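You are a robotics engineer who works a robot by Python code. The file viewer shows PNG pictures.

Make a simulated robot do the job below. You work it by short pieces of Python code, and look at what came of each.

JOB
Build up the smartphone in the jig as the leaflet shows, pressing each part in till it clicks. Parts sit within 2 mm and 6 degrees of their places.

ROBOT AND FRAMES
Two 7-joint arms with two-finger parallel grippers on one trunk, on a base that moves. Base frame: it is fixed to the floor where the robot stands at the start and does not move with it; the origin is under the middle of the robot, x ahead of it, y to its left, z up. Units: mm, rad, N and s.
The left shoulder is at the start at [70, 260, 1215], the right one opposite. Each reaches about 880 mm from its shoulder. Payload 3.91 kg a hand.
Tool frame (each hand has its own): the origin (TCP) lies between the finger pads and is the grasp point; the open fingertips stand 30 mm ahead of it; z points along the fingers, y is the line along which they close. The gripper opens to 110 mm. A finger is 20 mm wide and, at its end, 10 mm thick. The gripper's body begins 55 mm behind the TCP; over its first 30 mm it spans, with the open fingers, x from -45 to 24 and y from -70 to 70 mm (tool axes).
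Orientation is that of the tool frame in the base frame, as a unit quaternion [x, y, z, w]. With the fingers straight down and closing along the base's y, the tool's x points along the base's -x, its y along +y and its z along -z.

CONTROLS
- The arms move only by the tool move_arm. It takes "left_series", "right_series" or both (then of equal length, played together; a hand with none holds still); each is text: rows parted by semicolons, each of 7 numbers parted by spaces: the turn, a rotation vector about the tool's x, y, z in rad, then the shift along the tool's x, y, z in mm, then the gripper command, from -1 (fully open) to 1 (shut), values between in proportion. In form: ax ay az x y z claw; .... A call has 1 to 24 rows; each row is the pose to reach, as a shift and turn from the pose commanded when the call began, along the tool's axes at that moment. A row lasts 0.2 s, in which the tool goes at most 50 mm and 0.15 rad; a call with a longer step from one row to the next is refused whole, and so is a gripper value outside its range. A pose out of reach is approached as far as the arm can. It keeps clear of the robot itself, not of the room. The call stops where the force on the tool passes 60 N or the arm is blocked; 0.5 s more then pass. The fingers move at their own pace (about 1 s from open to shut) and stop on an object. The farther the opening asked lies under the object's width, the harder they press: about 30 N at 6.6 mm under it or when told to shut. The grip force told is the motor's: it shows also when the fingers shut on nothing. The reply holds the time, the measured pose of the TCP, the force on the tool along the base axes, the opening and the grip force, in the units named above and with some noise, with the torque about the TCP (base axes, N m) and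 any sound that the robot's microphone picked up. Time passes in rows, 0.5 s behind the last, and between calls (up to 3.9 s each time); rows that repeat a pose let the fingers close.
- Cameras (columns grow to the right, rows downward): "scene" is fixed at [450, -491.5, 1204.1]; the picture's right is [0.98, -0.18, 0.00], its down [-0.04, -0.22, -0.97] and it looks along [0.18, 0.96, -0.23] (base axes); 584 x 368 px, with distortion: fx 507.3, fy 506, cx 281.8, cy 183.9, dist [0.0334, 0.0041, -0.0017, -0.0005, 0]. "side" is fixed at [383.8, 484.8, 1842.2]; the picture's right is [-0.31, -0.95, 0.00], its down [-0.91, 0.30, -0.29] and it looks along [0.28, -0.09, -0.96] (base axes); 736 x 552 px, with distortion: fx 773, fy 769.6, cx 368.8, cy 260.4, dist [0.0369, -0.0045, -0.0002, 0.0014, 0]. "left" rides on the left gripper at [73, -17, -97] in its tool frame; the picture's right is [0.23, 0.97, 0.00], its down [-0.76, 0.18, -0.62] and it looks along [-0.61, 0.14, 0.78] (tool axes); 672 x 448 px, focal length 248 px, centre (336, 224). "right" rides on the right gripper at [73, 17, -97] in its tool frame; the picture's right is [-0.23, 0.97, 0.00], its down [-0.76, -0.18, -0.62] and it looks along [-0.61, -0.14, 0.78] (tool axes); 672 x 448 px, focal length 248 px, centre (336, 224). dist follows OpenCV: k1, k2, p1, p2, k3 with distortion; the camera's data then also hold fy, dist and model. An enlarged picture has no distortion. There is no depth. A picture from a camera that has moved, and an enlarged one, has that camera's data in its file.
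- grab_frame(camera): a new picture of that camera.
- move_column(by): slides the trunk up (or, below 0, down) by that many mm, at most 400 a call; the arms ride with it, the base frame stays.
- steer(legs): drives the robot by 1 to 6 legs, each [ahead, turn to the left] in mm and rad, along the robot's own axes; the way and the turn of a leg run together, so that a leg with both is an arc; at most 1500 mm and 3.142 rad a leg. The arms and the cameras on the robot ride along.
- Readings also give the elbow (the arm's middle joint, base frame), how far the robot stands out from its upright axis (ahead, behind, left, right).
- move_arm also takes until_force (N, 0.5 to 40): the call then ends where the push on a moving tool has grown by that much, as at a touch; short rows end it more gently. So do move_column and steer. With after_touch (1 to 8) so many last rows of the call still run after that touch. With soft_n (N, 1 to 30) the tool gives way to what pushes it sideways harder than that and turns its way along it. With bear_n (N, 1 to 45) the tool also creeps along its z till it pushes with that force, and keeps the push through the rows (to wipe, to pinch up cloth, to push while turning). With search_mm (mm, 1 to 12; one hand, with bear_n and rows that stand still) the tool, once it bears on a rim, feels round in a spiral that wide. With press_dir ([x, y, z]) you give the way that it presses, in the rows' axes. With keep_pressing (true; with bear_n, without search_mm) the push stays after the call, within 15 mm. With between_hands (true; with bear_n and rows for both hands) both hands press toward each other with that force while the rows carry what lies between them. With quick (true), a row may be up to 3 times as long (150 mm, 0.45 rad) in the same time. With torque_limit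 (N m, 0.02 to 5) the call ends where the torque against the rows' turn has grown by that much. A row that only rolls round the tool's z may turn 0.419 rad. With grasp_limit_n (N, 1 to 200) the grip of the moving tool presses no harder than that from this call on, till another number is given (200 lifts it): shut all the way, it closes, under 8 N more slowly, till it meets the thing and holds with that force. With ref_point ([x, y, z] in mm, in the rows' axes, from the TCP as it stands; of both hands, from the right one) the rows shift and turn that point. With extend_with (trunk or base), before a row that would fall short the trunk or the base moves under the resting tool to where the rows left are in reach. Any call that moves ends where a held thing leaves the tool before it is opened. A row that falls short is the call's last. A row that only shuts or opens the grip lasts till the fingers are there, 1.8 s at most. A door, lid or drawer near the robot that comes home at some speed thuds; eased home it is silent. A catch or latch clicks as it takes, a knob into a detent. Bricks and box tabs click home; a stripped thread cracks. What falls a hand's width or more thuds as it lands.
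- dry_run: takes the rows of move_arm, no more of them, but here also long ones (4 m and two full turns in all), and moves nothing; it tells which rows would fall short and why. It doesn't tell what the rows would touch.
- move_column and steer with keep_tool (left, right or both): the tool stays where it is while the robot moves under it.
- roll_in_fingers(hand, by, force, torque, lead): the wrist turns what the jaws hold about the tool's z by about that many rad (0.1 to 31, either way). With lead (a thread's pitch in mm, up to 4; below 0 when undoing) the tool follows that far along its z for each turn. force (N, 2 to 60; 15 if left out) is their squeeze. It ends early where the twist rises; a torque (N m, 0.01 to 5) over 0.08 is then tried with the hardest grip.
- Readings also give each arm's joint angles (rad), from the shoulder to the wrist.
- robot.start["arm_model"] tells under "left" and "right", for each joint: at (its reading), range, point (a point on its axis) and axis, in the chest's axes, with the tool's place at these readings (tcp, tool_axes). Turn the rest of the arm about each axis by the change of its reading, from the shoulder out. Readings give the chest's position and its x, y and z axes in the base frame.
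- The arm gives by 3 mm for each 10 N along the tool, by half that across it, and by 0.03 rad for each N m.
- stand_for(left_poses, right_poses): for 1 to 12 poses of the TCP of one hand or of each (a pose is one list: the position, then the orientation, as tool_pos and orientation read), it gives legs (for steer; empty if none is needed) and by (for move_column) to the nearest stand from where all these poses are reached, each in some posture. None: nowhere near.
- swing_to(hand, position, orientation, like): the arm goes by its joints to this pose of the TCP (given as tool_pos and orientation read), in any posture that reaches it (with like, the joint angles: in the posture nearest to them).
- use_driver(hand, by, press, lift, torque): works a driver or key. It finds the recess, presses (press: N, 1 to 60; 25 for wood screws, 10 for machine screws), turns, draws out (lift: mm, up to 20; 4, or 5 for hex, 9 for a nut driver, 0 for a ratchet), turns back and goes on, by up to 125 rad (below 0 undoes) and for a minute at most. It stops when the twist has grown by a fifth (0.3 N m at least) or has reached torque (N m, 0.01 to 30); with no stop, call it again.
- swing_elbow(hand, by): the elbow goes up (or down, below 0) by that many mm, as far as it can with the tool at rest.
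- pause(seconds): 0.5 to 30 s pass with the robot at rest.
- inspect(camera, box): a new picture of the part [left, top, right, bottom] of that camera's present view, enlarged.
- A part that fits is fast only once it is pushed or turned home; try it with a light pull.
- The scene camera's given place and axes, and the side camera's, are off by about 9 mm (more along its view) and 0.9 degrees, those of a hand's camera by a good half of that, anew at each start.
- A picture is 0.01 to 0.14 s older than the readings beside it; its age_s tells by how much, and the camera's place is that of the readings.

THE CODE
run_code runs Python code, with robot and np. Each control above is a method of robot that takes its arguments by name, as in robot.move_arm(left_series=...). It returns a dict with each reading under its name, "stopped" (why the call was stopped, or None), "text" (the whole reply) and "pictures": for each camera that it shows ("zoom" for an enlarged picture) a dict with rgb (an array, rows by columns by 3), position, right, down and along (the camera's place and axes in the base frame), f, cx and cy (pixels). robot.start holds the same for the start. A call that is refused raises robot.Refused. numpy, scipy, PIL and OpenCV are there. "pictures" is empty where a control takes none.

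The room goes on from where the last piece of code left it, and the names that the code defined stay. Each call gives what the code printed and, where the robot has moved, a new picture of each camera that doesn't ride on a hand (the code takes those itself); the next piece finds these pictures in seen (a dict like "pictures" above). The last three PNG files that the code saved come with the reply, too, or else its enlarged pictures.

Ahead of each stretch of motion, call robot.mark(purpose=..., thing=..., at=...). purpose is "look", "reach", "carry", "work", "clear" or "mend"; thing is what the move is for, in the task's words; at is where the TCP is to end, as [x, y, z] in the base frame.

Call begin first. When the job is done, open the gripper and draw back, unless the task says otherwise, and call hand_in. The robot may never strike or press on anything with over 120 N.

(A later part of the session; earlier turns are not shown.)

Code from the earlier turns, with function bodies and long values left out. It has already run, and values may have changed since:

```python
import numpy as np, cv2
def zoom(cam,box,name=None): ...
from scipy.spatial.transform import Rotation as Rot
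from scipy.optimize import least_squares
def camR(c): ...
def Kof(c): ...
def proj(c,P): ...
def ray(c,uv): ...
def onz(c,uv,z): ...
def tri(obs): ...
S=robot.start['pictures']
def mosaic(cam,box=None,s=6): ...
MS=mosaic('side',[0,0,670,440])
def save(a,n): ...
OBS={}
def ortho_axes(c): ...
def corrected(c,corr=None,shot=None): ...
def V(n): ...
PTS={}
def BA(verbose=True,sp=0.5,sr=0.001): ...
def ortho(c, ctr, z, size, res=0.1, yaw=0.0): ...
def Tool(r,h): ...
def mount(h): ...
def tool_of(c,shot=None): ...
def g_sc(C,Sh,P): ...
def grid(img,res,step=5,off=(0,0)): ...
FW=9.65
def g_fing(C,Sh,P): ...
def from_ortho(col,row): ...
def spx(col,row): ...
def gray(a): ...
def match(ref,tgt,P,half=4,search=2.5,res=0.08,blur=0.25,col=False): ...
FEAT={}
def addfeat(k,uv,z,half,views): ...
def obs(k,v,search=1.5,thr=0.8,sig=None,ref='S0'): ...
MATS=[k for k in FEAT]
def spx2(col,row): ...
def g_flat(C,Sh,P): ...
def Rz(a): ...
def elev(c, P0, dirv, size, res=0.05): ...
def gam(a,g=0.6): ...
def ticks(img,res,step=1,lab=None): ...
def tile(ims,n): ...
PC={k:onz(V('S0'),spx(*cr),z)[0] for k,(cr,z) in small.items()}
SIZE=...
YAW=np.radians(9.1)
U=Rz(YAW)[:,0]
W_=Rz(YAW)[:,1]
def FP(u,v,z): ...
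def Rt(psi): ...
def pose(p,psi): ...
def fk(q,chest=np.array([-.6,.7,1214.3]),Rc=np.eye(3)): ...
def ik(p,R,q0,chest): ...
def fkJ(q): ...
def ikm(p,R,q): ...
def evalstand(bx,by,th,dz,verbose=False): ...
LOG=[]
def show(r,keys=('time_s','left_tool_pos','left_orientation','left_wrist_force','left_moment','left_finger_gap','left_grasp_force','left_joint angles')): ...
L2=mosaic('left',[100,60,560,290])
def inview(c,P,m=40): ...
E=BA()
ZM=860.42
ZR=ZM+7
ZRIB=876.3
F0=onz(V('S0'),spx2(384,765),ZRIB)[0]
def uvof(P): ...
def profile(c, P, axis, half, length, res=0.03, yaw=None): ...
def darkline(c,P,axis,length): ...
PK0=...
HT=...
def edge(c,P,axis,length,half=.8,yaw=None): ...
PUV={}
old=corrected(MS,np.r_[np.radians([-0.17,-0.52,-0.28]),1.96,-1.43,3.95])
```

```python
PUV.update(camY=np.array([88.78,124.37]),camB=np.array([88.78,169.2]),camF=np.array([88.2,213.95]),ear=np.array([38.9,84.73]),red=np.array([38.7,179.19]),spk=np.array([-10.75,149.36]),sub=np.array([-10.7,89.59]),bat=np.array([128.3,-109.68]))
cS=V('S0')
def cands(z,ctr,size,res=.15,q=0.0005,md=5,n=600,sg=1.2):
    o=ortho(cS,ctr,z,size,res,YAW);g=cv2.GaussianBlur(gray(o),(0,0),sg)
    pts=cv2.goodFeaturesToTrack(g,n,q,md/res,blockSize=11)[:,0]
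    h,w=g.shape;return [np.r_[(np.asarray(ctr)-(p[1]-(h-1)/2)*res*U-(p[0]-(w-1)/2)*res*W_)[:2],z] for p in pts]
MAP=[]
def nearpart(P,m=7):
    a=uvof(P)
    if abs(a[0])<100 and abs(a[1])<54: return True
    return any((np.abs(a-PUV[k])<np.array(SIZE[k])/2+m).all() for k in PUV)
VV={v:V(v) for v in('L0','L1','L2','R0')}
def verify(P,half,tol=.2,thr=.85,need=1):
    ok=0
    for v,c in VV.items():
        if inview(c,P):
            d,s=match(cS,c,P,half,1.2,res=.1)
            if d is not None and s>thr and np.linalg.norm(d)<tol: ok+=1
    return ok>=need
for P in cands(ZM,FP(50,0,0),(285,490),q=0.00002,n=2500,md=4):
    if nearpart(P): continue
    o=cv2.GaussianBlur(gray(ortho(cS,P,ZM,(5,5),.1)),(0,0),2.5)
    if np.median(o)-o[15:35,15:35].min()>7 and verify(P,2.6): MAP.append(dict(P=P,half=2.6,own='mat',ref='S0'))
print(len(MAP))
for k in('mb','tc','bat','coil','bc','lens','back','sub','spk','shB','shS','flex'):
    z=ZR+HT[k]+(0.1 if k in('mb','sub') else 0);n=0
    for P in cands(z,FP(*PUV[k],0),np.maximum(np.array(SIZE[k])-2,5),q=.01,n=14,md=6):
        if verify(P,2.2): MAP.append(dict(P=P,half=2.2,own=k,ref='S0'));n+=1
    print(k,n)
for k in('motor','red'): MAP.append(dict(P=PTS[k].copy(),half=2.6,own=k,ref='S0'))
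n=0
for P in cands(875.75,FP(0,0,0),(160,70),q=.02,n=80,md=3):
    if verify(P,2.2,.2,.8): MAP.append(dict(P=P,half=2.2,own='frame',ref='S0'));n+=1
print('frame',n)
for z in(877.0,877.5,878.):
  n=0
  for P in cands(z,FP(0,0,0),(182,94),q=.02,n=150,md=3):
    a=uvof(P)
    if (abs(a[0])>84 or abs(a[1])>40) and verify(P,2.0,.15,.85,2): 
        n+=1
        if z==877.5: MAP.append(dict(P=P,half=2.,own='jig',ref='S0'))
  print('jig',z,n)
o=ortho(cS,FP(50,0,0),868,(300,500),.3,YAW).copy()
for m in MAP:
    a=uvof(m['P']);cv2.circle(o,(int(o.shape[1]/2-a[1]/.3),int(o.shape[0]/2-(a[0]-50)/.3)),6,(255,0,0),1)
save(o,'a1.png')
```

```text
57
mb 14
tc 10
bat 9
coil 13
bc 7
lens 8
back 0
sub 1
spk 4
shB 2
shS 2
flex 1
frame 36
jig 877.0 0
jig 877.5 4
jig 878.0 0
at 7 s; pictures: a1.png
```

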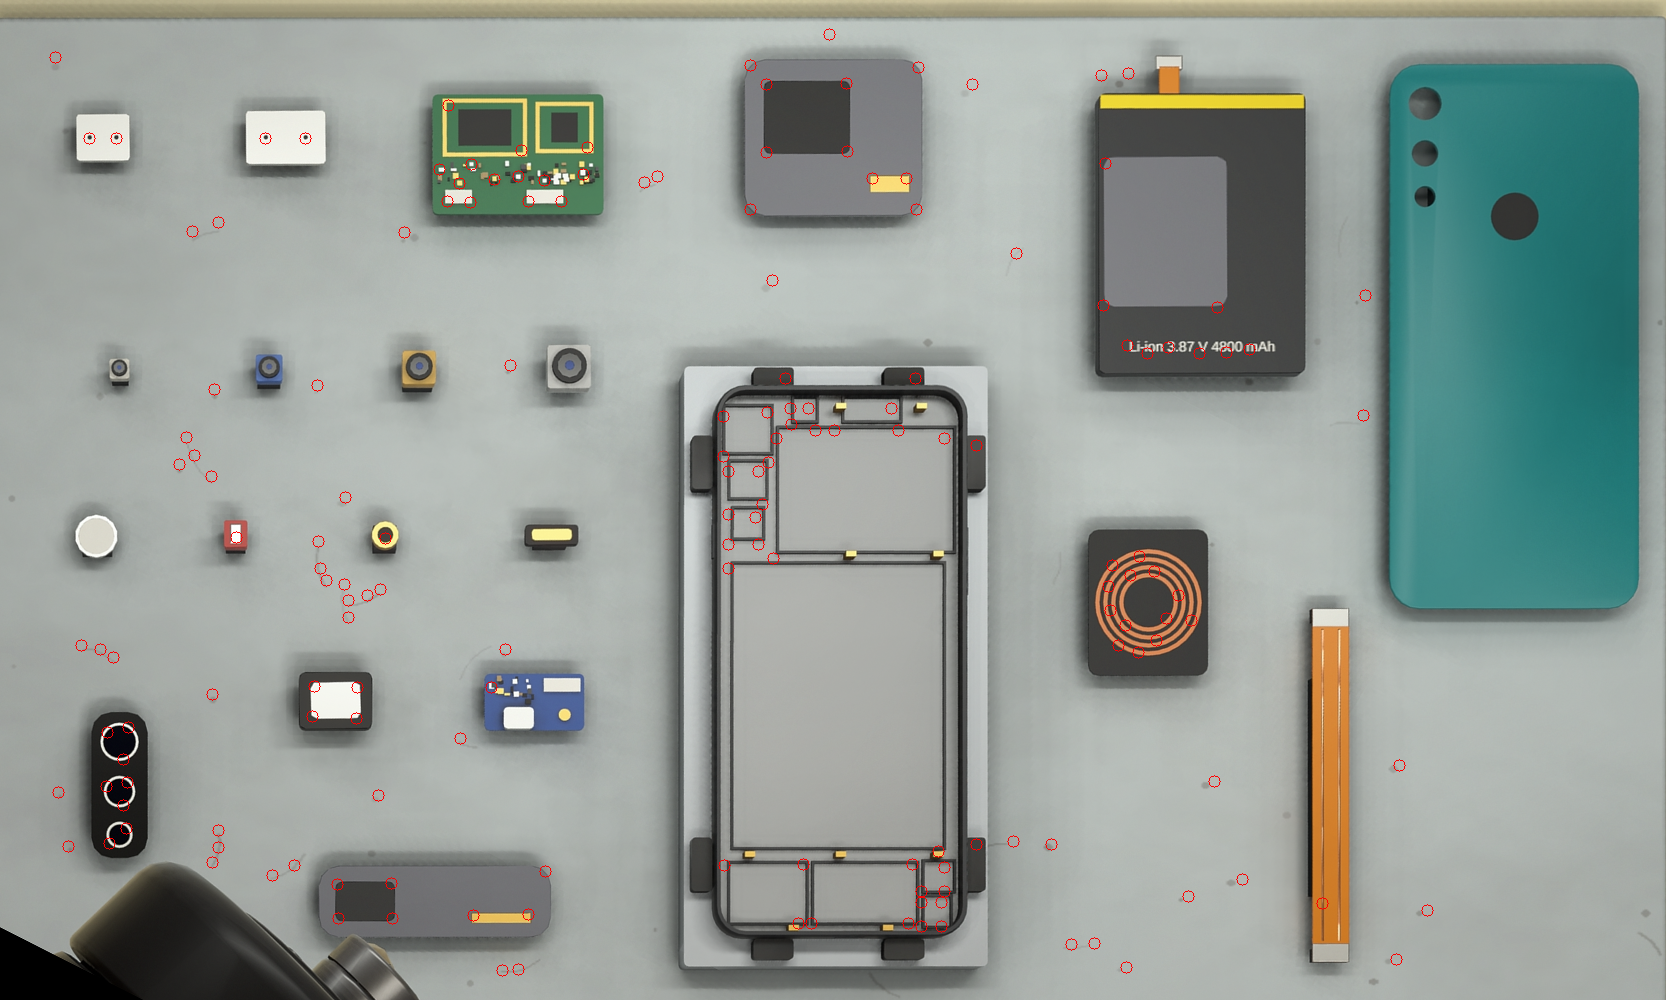

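```python
for k in MATS: 
    if min(np.linalg.norm(m['P']-PTS[k]) for m in MAP)>2: MAP.append(dict(P=onz(cS,OBS[k]['S0'][0],ZM)[0],half=2.6,own='mat',ref='S0'))
REF={'S0':cS};GONE=set()
def pnp(c,skip=(),verbose=True,s0=2.5):
    shot=np.zeros(6);use=None
    for search in(s0,0.7):
        cc=corrected(c,None,shot);P3=[];UV=[];ids=[]
        for i,m in enumerate(MAP):
            if m['own'] in GONE or m['own'] in skip or not inview(cc,m['P'],30): continue
            d,s=match(REF[m['ref']],cc,m['P'],m['half'],search,res=.1)
            if d is not None and s>.85: P3.append(m['P']);UV.append(proj(cc,m['P']+d)[0]);ids.append(i)
        P3=np.array(P3);UV=np.array(UV)
        def f(x,sc): 
            e=(proj(corrected(c,None,x),P3)-UV);n=np.linalg.norm(e,axis=1,keepdims=True)+1e-9
            return np.r_[(e/n*sc*np.sqrt(np.log1p((n/sc)**2))/.6).ravel(),x/np.array([.0015]*3+[1.]*3)]
        for sc in(10,4,1.2):
            sol=least_squares(f,shot,args=(sc,),x_scale=[.001]*3+[1]*3);shot=sol.x
    e=np.linalg.norm(proj(corrected(c,None,shot),P3)-UV,axis=1);inl=e<2
    cc=corrected(c,None,shot);p,R=tool_of(c,shot);cc['tool']=(p,R);cc['inl']=[ids[i] for i in np.where(inl)[0]]
    if verbose:
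        from collections import Counter
        print('pnp n',inl.sum(),'/',len(e),dict(Counter(MAP[i]['own'] for i in cc['inl'])),'rms %.2f'%np.sqrt((e[inl]**2).mean()),'shot',shot*[1e3,1e3,1e3,1,1,1]);print('  ',fmt(p,R))
    return cc
def psi_of(R): return np.arctan2(-R[1,0],-R[0,0])
def wrap(a): return (a+np.pi)%(2*np.pi)-np.pi
def fmt(p,R):
    a=uvof(p);return 'u %.2f v %.2f tipz %.2f psi %.2f tilt(u,v) %.2f %.2f'%(a[0],a[1],p[2]-30,np.degrees(wrap(psi_of(R)-YAW+np.pi/2)-np.pi/2),np.degrees(R[:,2]@U),np.degrees(R[:,2]@W_))
ST=dict(gap=110.)
def look(box=(170,70,500,285),skip=(),s0=2.5):
    c=pnp(mosaic('left',box),skip,s0=s0);ST['p'],ST['R']=c['tool'];return c
def claw(g): return float(np.clip(1-g/55.,-1,1))
def series(poses,gaps):
    p0,R0=ST['p'],ST['R'];rows=[]
    for (p,R),g in zip(poses,gaps):
        rows.append(' '.join('%.5f'%x for x in np.r_[Rot.from_matrix(R0.T@R).as_rotvec(),R0.T@(p-p0),claw(g)]))
    return '; '.join(rows)
def run(poses,gaps,quiet=False,**kw):
    r=robot.move_arm(left_series=series(poses,gaps),**kw);LOG.append({k:v for k,v in r.items() if k!='pictures'})
    ST['gap']=gaps[-1];ST['r']=r
    pm,Rm=Tool(r,'left')
    if r['stopped'] or 'bear_n' in kw: ST['p'],ST['R']=pm,Rm
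    else: ST['p'],ST['R']=poses[-1]
    known=('left_','right_','trunk','robot x','stands','chest','time_s')
    extra=[l for l in r['text'].split('\n') if not l.startswith(known)]
    print('t',r['time_s'],'|',fmt(pm,Rm),'| F',r['left_wrist_force'],'M',r['left_moment'],'gap',r['left_finger_gap'],'grip',r['left_grasp_force'],'| stopped',r['stopped'],extra)
    return r
def smooth(t): return t*t*(3-2*t)
def slerp(R0,R1,s): return R0@Rot.from_rotvec(Rot.from_matrix(R0.T@R1).as_rotvec()*s).as_matrix()
def arc(p1,R1,g1,h0=0.,h1=0.,vmax=40,gt=(0,.7),nmin=3,p0=None,R0=None,g0=None):
    p0=ST['p'] if p0 is None else p0;R0=ST['R'] if R0 is None else R0;g0=ST['gap'] if g0 is None else g0
    p1=np.asarray(p1,float);c=[p0,p0+[0,0,h0],p1+[0,0,h1],p1]
    for n in range(nmin,25):
        ts=np.arange(1,n+1)/n;te=.35*ts+.65*smooth(ts)
        ps=[(1-t)**3*c[0]+3*t*(1-t)**2*c[1]+3*t*t*(1-t)*c[2]+t**3*c[3] for t in te]
        Rs=[slerp(R0,R1,smooth(np.clip((t-.06)/.9,0,1))*.5+.5*np.clip((t-.06)/.9,0,1)) for t in ts]
        dp=np.linalg.norm(np.diff([p0]+ps,axis=0),axis=1).max();dr=max(Rot.from_matrix(a.T@b).magnitude() for a,b in zip([R0]+Rs,Rs))
        if dp<=vmax and dr<=.14: break
    gs=[g0+(g1-g0)*np.clip((t-gt[0])/(gt[1]-gt[0]),0,1) for t in ts]
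    return list(zip(ps,Rs)),gs
def line(p1,R1,g1,n):
    p0,R0=ST['p'],ST['R'];ts=np.arange(1,n+1)/n
    # the sideways correction is made in the first half of the way
    return [(np.r_[p0[:2]+(p1[:2]-p0[:2])*min(1,2*t),p0[2]+(p1[2]-p0[2])*t],slerp(R0,R1,min(1,2*t))) for t in ts],[g1]*n
def TP(u,v,tip): return FP(u,v,tip+30)
RU=Rt(YAW-np.pi/2);RV=Rt(YAW-np.pi)
c=pnp(L2);ST['p'],ST['R']=c['tool']
G=TP(PUV['mb'][0],PUV['mb'][1]+20.8,ZR+11)
ps,gs=arc(G,RU,44,0,70);print(len(ps));print(robot.dry_run(left_series=series(ps,gs))['text'])
robot.mark(purpose='reach',thing='main board',at=[float(x) for x in G-[0,0,11.7]])
r=run(ps,gs);print(r['left_joint angles'])
c=look();save(c['rgb'],'a1.png')
```

```text
pnp n 104 / 105 {'mat': 35, 'mb': 14, 'tc': 9, 'bat': 9, 'coil': 13, 'bc': 4, 'sub': 1, 'spk': 2, 'shB': 2, 'motor': 1, 'frame': 10, 'jig': 4} rms 0.52 shot [-0.01  0.25  0.59  0.01 -0.51  0.27]
   u 61.11 v 118.43 tipz 1078.90 psi -89.76 tilt(u,v) -0.09 0.11
10
every row is in reach
t 9.9 | u 151.16 v 115.67 tipz 879.40 psi -89.77 tilt(u,v) 0.22 -0.26 | F [-0.2, 0.2, 0.9] M [0.03, 0.0, 0.0] gap 44.4 grip 0.1 | stopped None ["left joints allow a turn about the tool's z of: [3.84, -2.443]"]
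[1.759, 0.733, -2.196, 1.203, -1.143, 0.305, 0.654]
pnp n 14 / 19 {'mb': 12, 'shB': 2} rms 0.96 shot [ 0.01 -0.17  0.03  0.06 -1.12  0.51]
   u 151.52 v 114.25 tipz 879.75 psi -89.69 tilt(u,v) 0.09 -0.24
at 10 s; pictures: scene, side, a1.png
```

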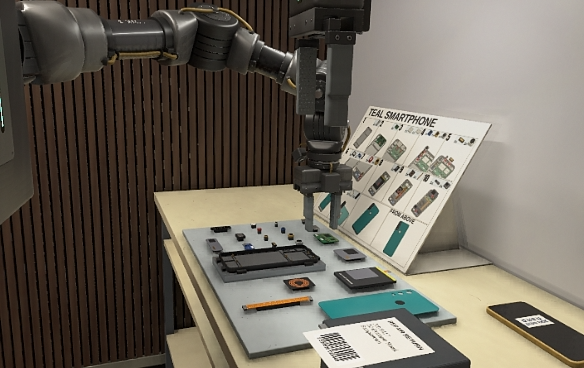

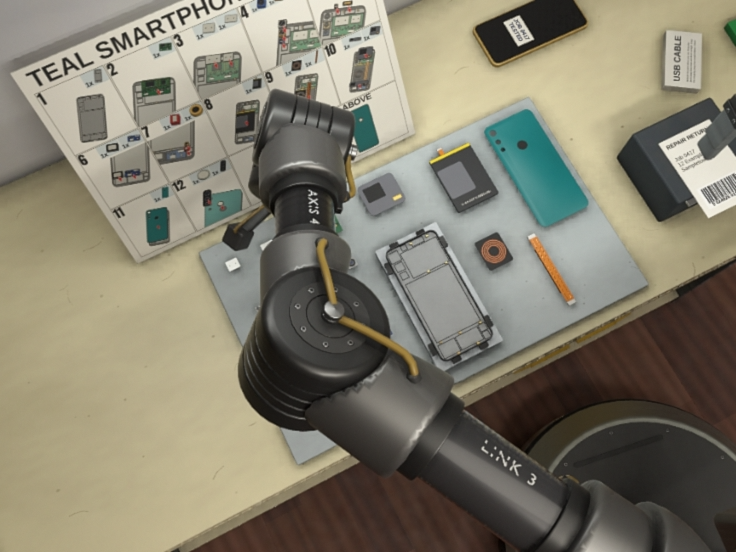

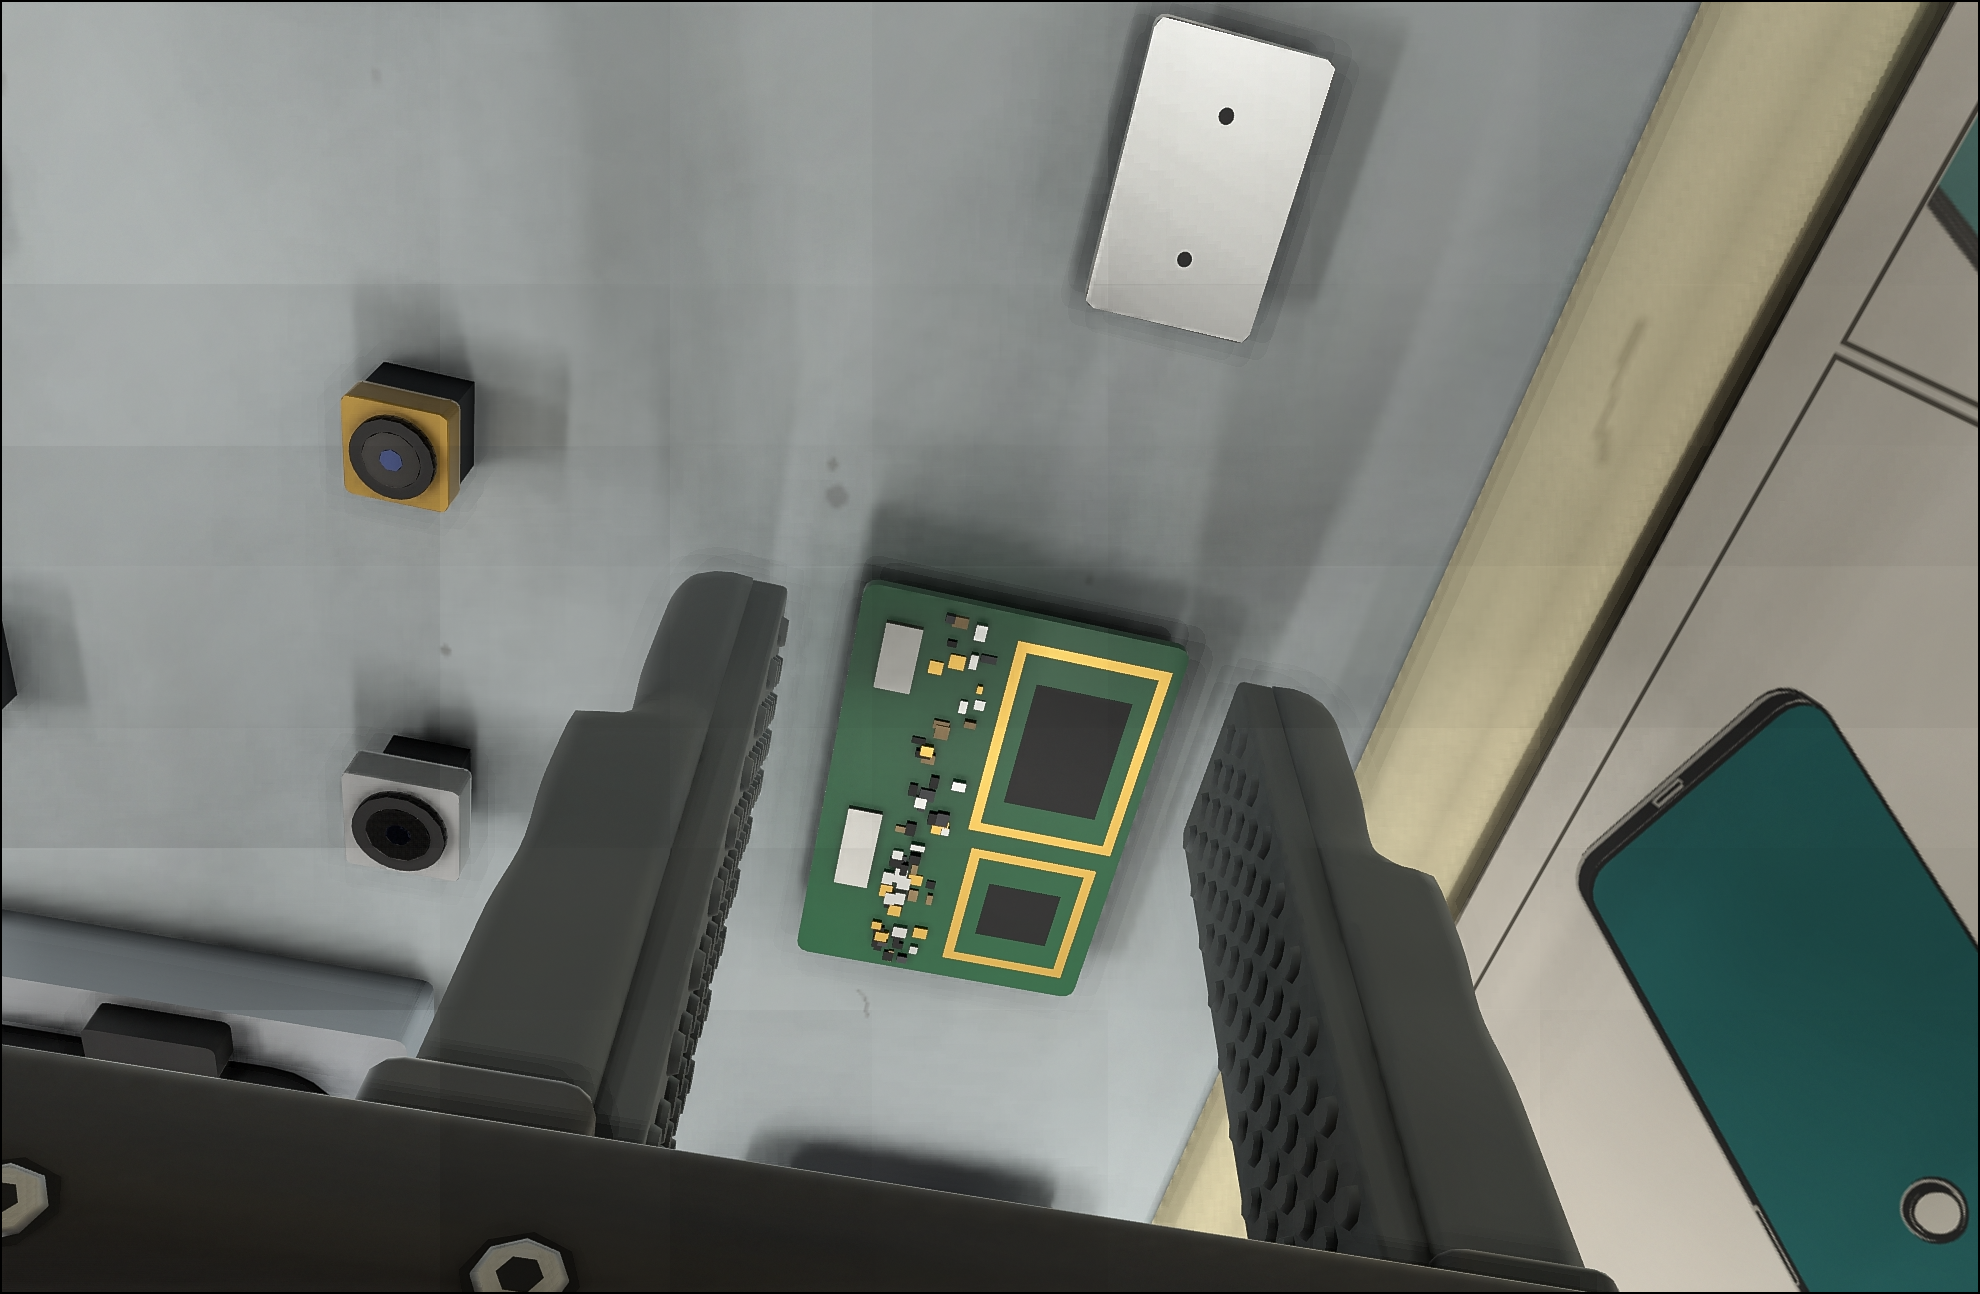

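```python
def match(ref,tgt,P,half=4,search=2.5,res=0.1,blur=0.2,col=False,Pref=None,yaw=0.):
    m_=1.5
    a=ortho(ref,P if Pref is None else Pref,(P if Pref is None else Pref)[2],(2*half+2*m_,2*half+2*m_),res);b=ortho(tgt,P,P[2],(2*half+2*search+2*m_,2*half+2*search+2*m_),res,yaw)
    k=int(m_/res)
    a,b=[(cv2.GaussianBlur(g,(0,0),blur/res)-cv2.GaussianBlur(g,(0,0),1.2/res))[k:-k,k:-k] for g in(np.log(gray(a)+25),np.log(gray(b)+25))]
    m=cv2.matchTemplate(b,a,cv2.TM_CCOEFF_NORMED);i,j=np.unravel_index(m.argmax(),m.shape)
    if i in(0,m.shape[0]-1) or j in(0,m.shape[1]-1): return None,0
    di=(m[i-1,j]-m[i+1,j])/(2*(m[i-1,j]-2*m[i,j]+m[i+1,j]));dj=(m[i,j-1]-m[i,j+1])/(2*(m[i,j-1]-2*m[i,j]+m[i,j+1]))
    d=-np.array([i+di-(m.shape[0]-1)/2,j+dj-(m.shape[1]-1)/2])*res
    return Rz(yaw)@np.r_[d,0],float(m[i,j])
L3=c
def scene_at(P,w=97):
    uv=proj(corrected(dict(S['scene'],cam='scene')),P)[0]
    z=zoom('scene',[uv[0]-48,uv[1]-30,uv[0]+49,uv[1]+31]);z['cam']='scene';return corrected(z)
def draw(c,polys,scale=1,col=(255,0,0),g=0.7):
    im=gam(cv2.resize(c['rgb'],None,fx=scale,fy=scale,interpolation=cv2.INTER_CUBIC),g).copy()
    for P in polys: cv2.polylines(im,[(((proj(c,P)+.5)*scale-.5)*16).astype(np.int32)],True,col,1,cv2.LINE_AA,4)
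    return im
def tips(gap=None):
    p,R=ST['p'],ST['R'];g=(ST['r']['left_finger_gap'] if gap is None else gap)/2
    return [np.array([p+R@[x,s*y,30] for x,y in((FW,g),(FW,g+8),(-FW,g+8),(-FW,g))]) for s in(1,-1)]
def rect(u,v,su,sv,z): return np.array([FP(u+a*su/2,v+b*sv/2,z) for a,b in((1,1),(1,-1),(-1,-1),(-1,1))])
def crop(c,P,w,h):
    uv=proj(c,P)[0];x=int(np.clip(uv[0]-w/2,0,max(0,c['rgb'].shape[1]-w)));y=int(np.clip(uv[1]-h/2,0,max(0,c['rgb'].shape[0]-h)))
    o=dict(c);o['rgb']=c['rgb'][y:y+h,x:x+w];o['cx']=c['cx']-x;o['cy']=c['cy']-y;return o
c2_=dict(L3);
for k_ in('position','right','down','along'): c2_[k_]=L3['tiles'][0][k_]
c=pnp(c2_);ST['p'],ST['R']=c['tool']
sc=scene_at(ST['p']-[0,0,33])
save(draw(crop(sc,ST['p']-[0,0,33],340,200),tips()+[rect(*PUV['mb'],*SIZE['mb'],ZR+.9)],4),'a1.png')
save(draw(crop(c,ST['p']-[0,0,33],800,560),tips()+[rect(*PUV['mb'],*SIZE['mb'],ZR+.9)],2),'a2.png')
```

```text
pnp n 12 / 19 {'mat': 5, 'mb': 5, 'shB': 2} rms 0.95 shot [-0.71  1.3  -0.73  0.15 -0.86  1.19]
   u 151.45 v 114.43 tipz 880.44 psi -89.74 tilt(u,v) 0.00 -0.27
at 10 s; pictures: a1.png, a2.png
```

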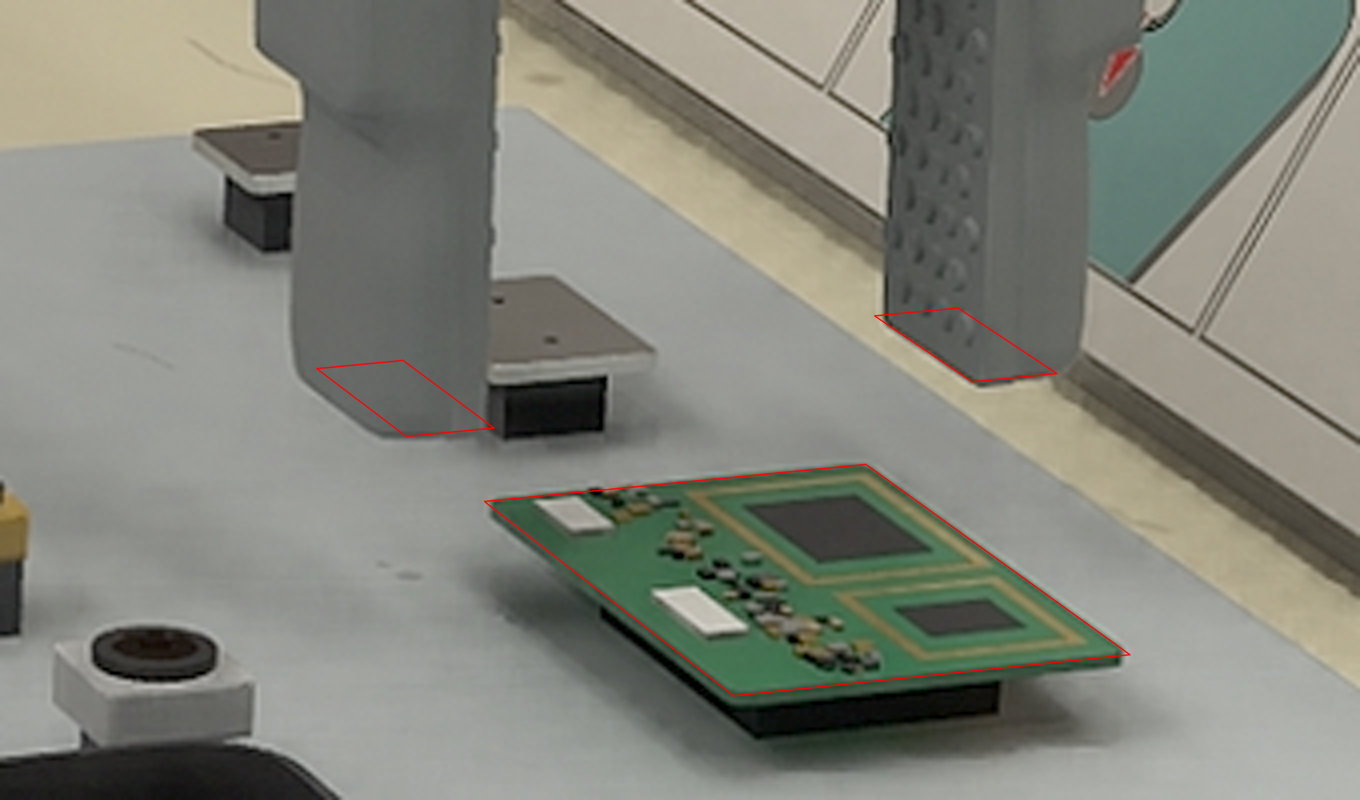

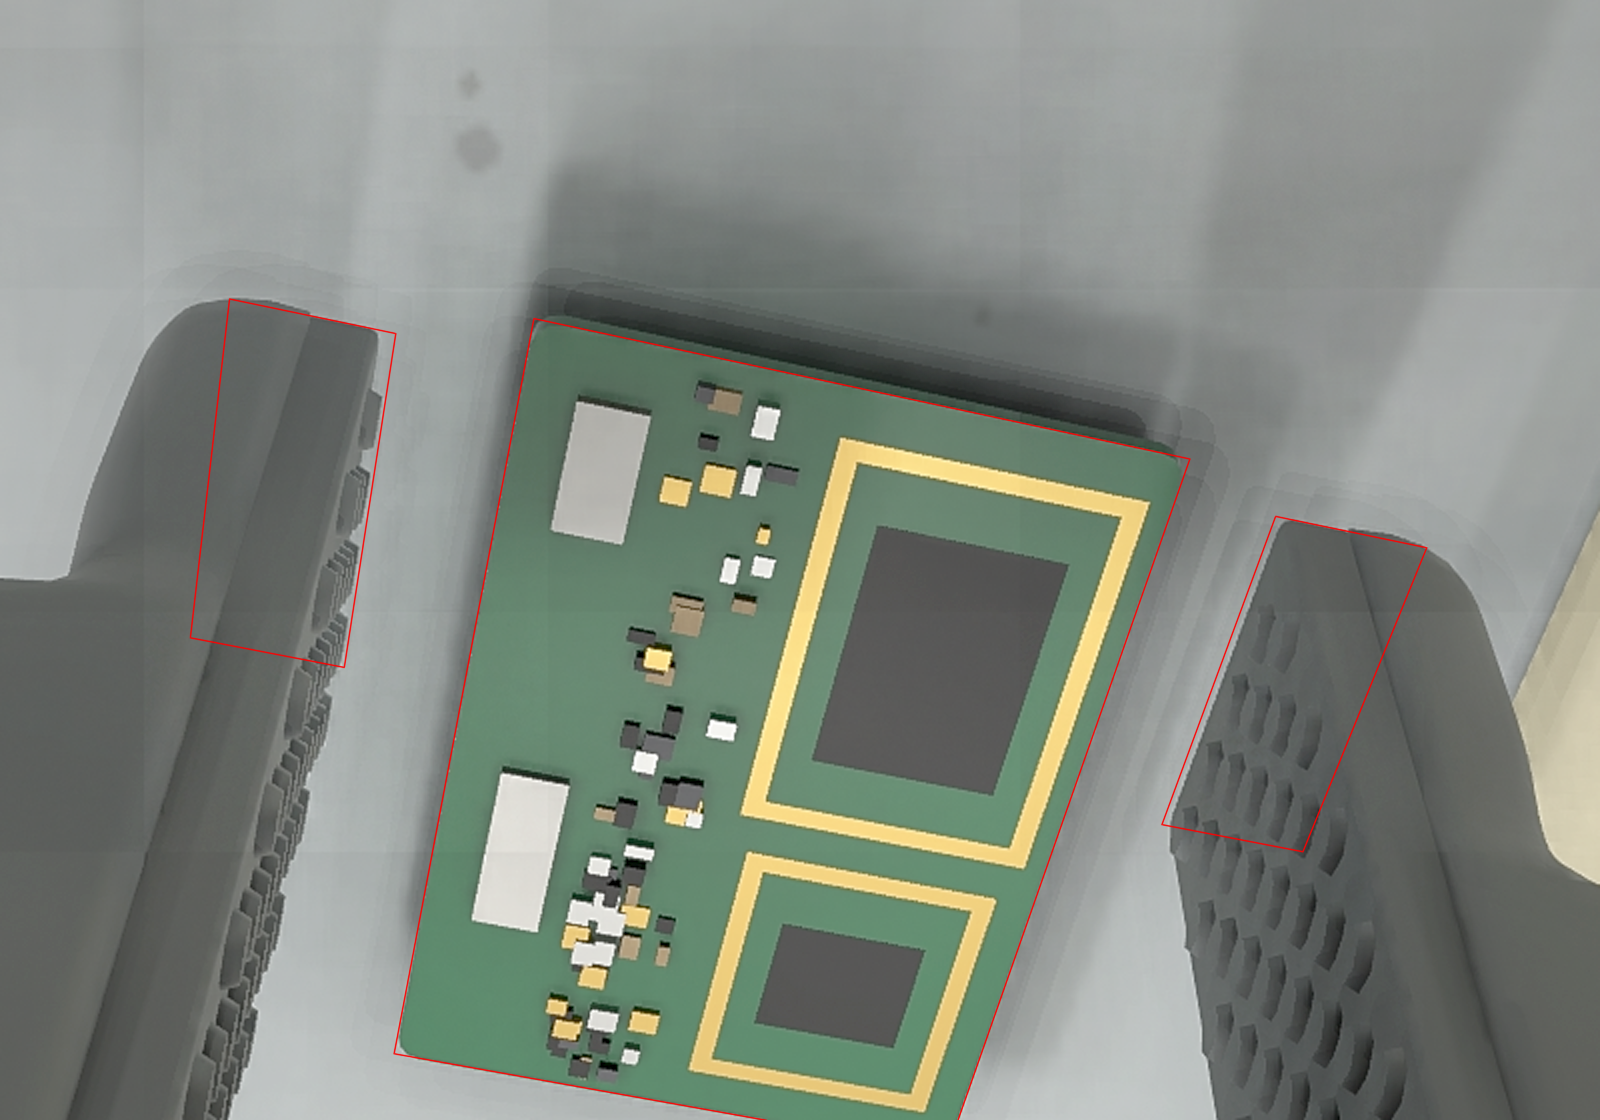

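```python
def refine(m,views,tolres=.07,zfix=None):
    ref=REF[m['ref']];uv0=proj(ref,m['P'])[0];P=m['P'].copy()
    for it in range(2):
        ob=[(ref,uv0)]
        for c in views:
            if inview(c,P):
                d,s=match(ref,c,P,m['half'],1.3 if it==0 else .6)
                if d is not None and s>.85: ob.append((c,proj(c,P+d)[0]))
        if len(ob)<3: return None
        Q,_=tri(ob);P=onz(ref,uv0,Q[2])[0]
    e=[np.linalg.norm(onz(c,uv,P[2])[0]-P) for c,uv in ob[1:]]
    return P,max(e),len(ob)
new=[m for m in MAP if m['own']=='mat']
extra=[]
def add(k,du,dv,z,half=2.2): extra.append(dict(P=FP(PUV[k][0]+du,PUV[k][1]+dv,z),half=half,own=k,ref='S0'))
for du,dv in((16,22),(16,-2),(0,22),(0,-2),(15,-6),(15,-22),(1,-6),(1,-22),(13.3,17.8),(13.3,2),(2.6,17.8),(2.6,2),(12.3,-10),(12.3,-18),(3.5,-10),(3.5,-18)): add('mb',du,dv,ZR+1)
for k,h,hf in(('camG',5.8,3.),('camY',5.4,2.6),('camB',5.,2.2),('camF',4.2,1.8)): add(k,0,0,ZR+h,hf)
for dv in(-6,6): add('ear',0,dv,ZR+3.1,2.2)
add('sub',-3.7,-9,ZR+2,2.4)
for du in(-48,48):
    for dv in(-4,4): add('flex',du,dv,ZR+.5,2.5)
for du,dv,hf in((70,26.8,5.5),(55,26.8,4.5),(42,26.8,3.6),(36,0,8)): add('back',du,dv,ZR+1.1,hf)
for m in [m for m in MAP if m['own'] not in('mat','mb')]+extra:
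    o=refine(m,list(VV.values()))
    if o is not None and o[1]<.12: m['P']=o[0];new.append(m)
from collections import Counter
print(Counter(m['own'] for m in new))
for k in Counter(m['own'] for m in new): print(k,np.round(sorted(m['P'][2]-ZR for m in new if m['own']==k),2) if k!='mat' else '')
MAP0=MAP;MAP=new
def raw(c):
    o=dict(c);o.pop('_R',None)
    for k_ in('position','right','down','along'): o[k_]=c['tiles'][0][k_]
    return o
c=pnp(raw(L3))
for i,m in enumerate(MAP):
    if inview(c,m['P'],30):
        d,s=match(cS,c,m['P'],m['half'],.7);print(m['own'],uvof(m['P']),d,round(s,2))
```

```text
Counter({'mat': 62, 'frame': 13, 'mb': 12, 'bat': 7, 'tc': 4, 'coil': 4, 'bc': 4, 'spk': 4, 'sub': 2, 'shS': 2, 'jig': 2, 'motor': 1, 'red': 1, 'ear': 1})
mat 
tc [0.9  1.01 1.15 1.17]
bat [4.27 4.52 4.52 4.53 4.56 4.62 4.63]
coil [0.71 0.79 0.81 0.93]
bc [0.81 0.9  0.9  0.95]
sub [1.59 2.05]
spk [3.97 4.07 4.27 4.34]
shS [1.43 1.44]
motor [2.97]
red [3.61]
frame [7.99 8.29 8.3  8.3  8.31 8.32 8.32 8.34 8.34 8.35 8.36 8.37 8.38]
jig [ 9.94 10.04]
mb [1.01 1.02 1.04 1.04 1.06 1.07 1.07 1.09 1.14 1.16 1.17 1.19]
ear [2.77]
pnp n 17 / 17 {'mat': 5, 'mb': 12} rms 0.42 shot [-0.03  0.42 -0.49 -0.06 -0.92  1.43]
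   u 151.34 v 114.46 tipz 880.65 psi -89.72 tilt(u,v) 0.06 -0.24
mat [90.43 96.83] [-0.03  0.    0.  ] 0.91
mat [130.18 128.48] [-0.03  0.06  0.  ] 0.96
mat [115.93  18.08] None 0
mat [146.98  52.73] [0.02 0.01 0.  ] 0.94
mat [145.33  56.48] [0.01 0.01 0.  ] 0.98
mat [ 84.43 154.73] [ 0.01 -0.03  0.  ] 0.91
tc [154.32  19.87] [-0.16 -0.14  0.  ] 0.25
frame [48.52 21.23] None 0
frame [61.29 19.27] [0.32 0.16 0.  ] 0.36
frame [70.87 -0.37] None 0
frame [76.11 19.73] None 0
frame [70.87  5.33] [ 0.54 -0.23  0.  ] 0.38
frame [77.57  7.21] None 0
frame [58.58 22.27] None 0
frame [44.63 23.17] None 0
mb [153.54 116.56] [0.03 0.09 0.  ] 0.99
mb [153.55  92.56] [0.01 0.06 0.  ] 0.99
mb [154.55  88.56] [0.   0.04 0.  ] 0.99
mb [154.56  72.56] [0.02 0.03 0.  ] 0.99
mb [166.9  112.35] [-0.02 -0.03  0.  ] 0.98
mb [166.88  96.55] [-0.   -0.02  0.  ] 0.98
mb [156.19 112.35] [0.   0.02 0.  ] 0.99
mb [156.2   96.55] [-0.03 -0.09  0.  ] 0.98
mb [165.88  84.55] [0.01 0.02 0.  ] 0.99
mb [165.89  76.55] [ 0.03 -0.05  0.  ] 0.98
mb [157.09  84.55] [-0.03 -0.05  0.  ] 0.99
mb [157.08  76.55] [-0.02 -0.08  0.  ] 0.99
at 10 s; pictures: none, as the robot has not moved
```

```python
ST['p'],ST['R']=c['tool']
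G=TP(PUV['mb'][0],PUV['mb'][1]+20.8,866.7)
r=run(*line(G,RU,44,4))
c=look();print('target',fmt(G,RU))
sc=scene_at(ST['p']-[0,0,30])
save(draw(crop(sc,ST['p']-[0,0,30],340,200),tips()+[rect(*PUV['mb'],*SIZE['mb'],ZR+1)],4),'a1.png')
```

```text
t 11.1 | u 153.47 v 117.42 tipz 864.30 psi -90.18 tilt(u,v) -0.14 0.34 | F [-0.4, 0.6, 0.3] M [0.01, -0.01, -0.02] gap 44.4 grip 0.1 | stopped None ["left joints allow a turn about the tool's z of: [3.84, -2.443]"]
pnp n 16 / 16 {'mat': 4, 'mb': 12} rms 0.48 shot [-1.12  1.16  0.37 -1.52 -0.11  1.65]
   u 153.70 v 116.13 tipz 866.82 psi -90.20 tilt(u,v) -0.25 0.43
target u 153.61 v 115.34 tipz 866.70 psi -90.00 tilt(u,v) 0.00 0.00
at 11 s; pictures: scene, side, a1.png
```

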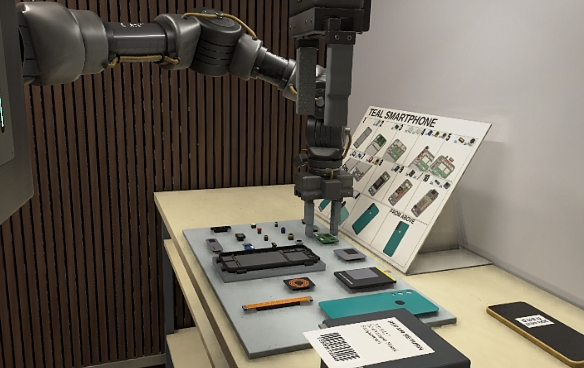

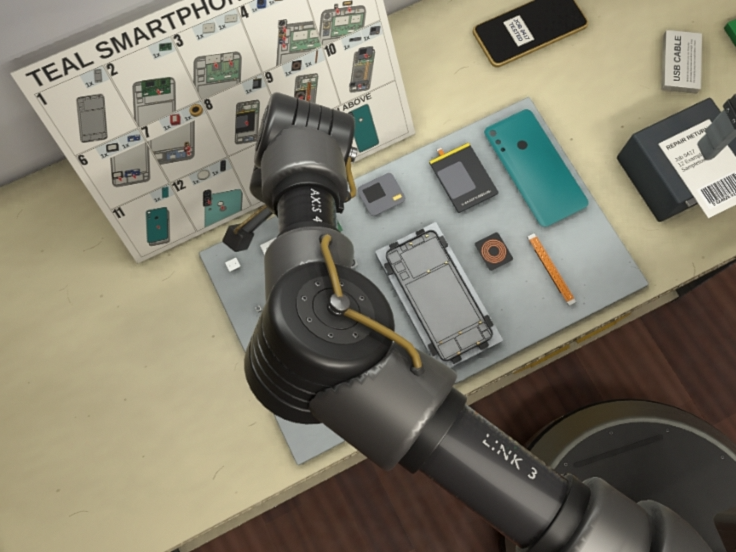

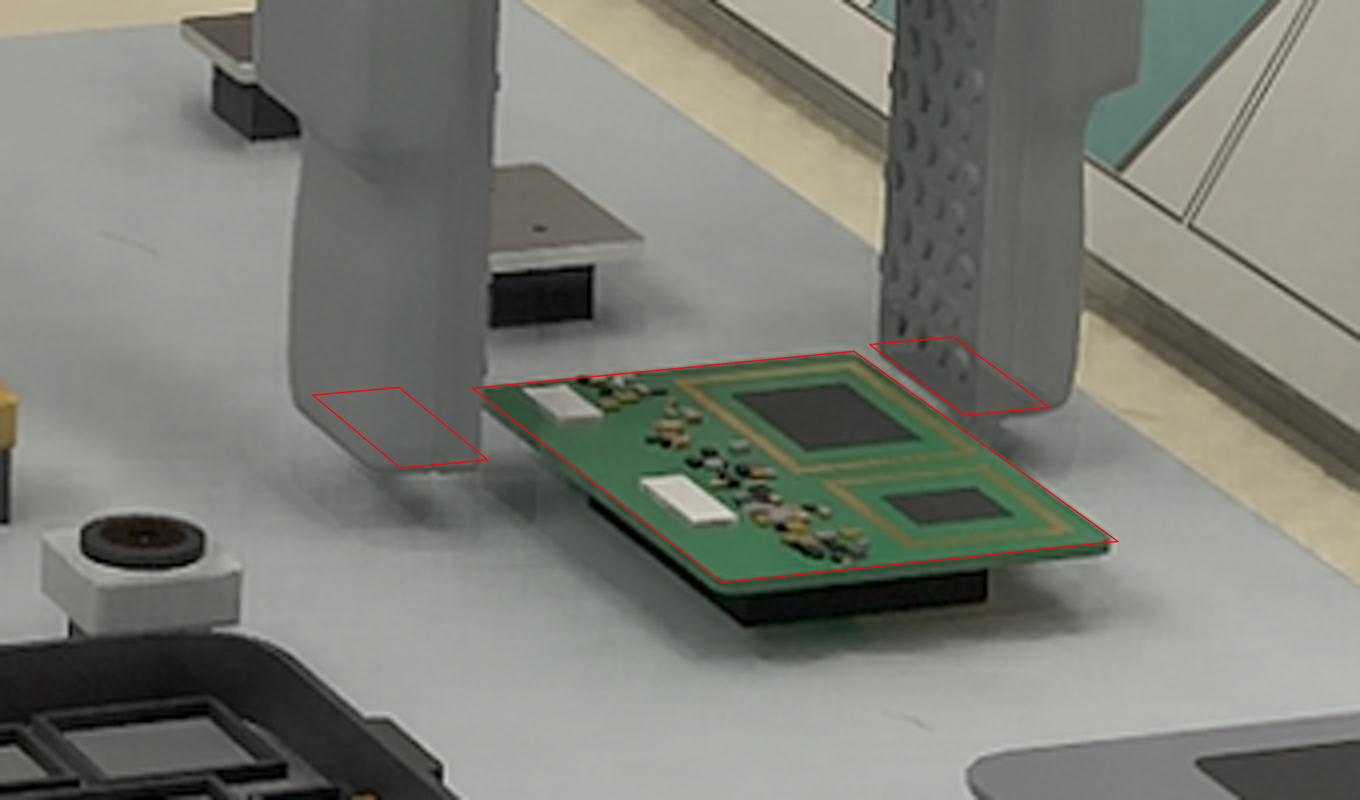

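```python
def hold(n=1): return [(ST['p'],ST['R'])]*n
cpre=c
r=run(hold(1),[0],grasp_limit_n=6)
def part_pose(c,k,uv,dz=0.,search=2.,yaw=0.,verbose=True,Rtilt=None):
    # fits shift and turn of part k about the guess uv (phone axes), dz above its rest height
    A=[];B=[];C0=FP(*PUV[k],0);C1=FP(*uv,0)
    for m in MAP:
        if m['own']!=k: continue
        P=C1+Rz(yaw)@(m['P']-C0)+[0,0,dz]
        if not inview(c,P,30): continue
        d,s=match(REF[m['ref']],c,P,m['half'],search,Pref=m['P'],yaw=yaw)
        if d is not None and s>.88: A.append((m['P']-C0)[:2]);B.append((P+d)[:2])
    A=np.array(A);B=np.array(B)
    def f(x): return (A@Rz(x[2])[:2,:2].T*(1+x[3])+x[:2]-B).ravel()
    s=least_squares(f,[*C1[:2],yaw,0],loss='cauchy',f_scale=.08);x=s.x
    if verbose: print(k,'n',len(A),'uv',uvof(x[:2]),'yaw %.2f scale %.4f rms %.3f'%(np.degrees(x[2]),x[3],np.sqrt((s.fun**2).mean())))
    return uvof(x[:2]),x[2]
c=look(skip=());part_pose(cpre,'mb',PUV['mb']);part_pose(c,'mb',PUV['mb'])
sc=scene_at(ST['p']-[0,0,30])
save(draw(crop(sc,ST['p']-[0,0,30],340,200),tips()+[rect(*PUV['mb'],*SIZE['mb'],ZR+1)],4),'a1.png')
save(draw(crop(c,ST['p']-[0,0,33],800,560),tips()+[rect(*PUV['mb'],*SIZE['mb'],ZR+1)],2),'a2.png')
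```

```text
t 12.3 | u 153.25 v 117.36 tipz 864.60 psi -90.18 tilt(u,v) 0.26 0.22 | F [0.3, -0.2, 0.4] M [0.01, 0.03, 0.0] gap 35.7 grip 8.1 | stopped None ["left joints allow a turn about the tool's z of: [3.84, -2.443]"]
pnp n 14 / 16 {'mat': 2, 'mb': 12} rms 0.80 shot [ 2.66 -0.59 -2.8  -2.08 -0.91  2.08]
   u 153.48 v 115.96 tipz 867.72 psi -90.31 tilt(u,v) 0.21 0.33
mb n 12 uv [153.61  94.54] yaw -0.06 scale 0.0008 rms 0.042
mb n 12 uv [153.59  94.59] yaw -0.01 scale 0.0030 rms 0.045
at 12 s; pictures: scene, side, a1.png, a2.png
```

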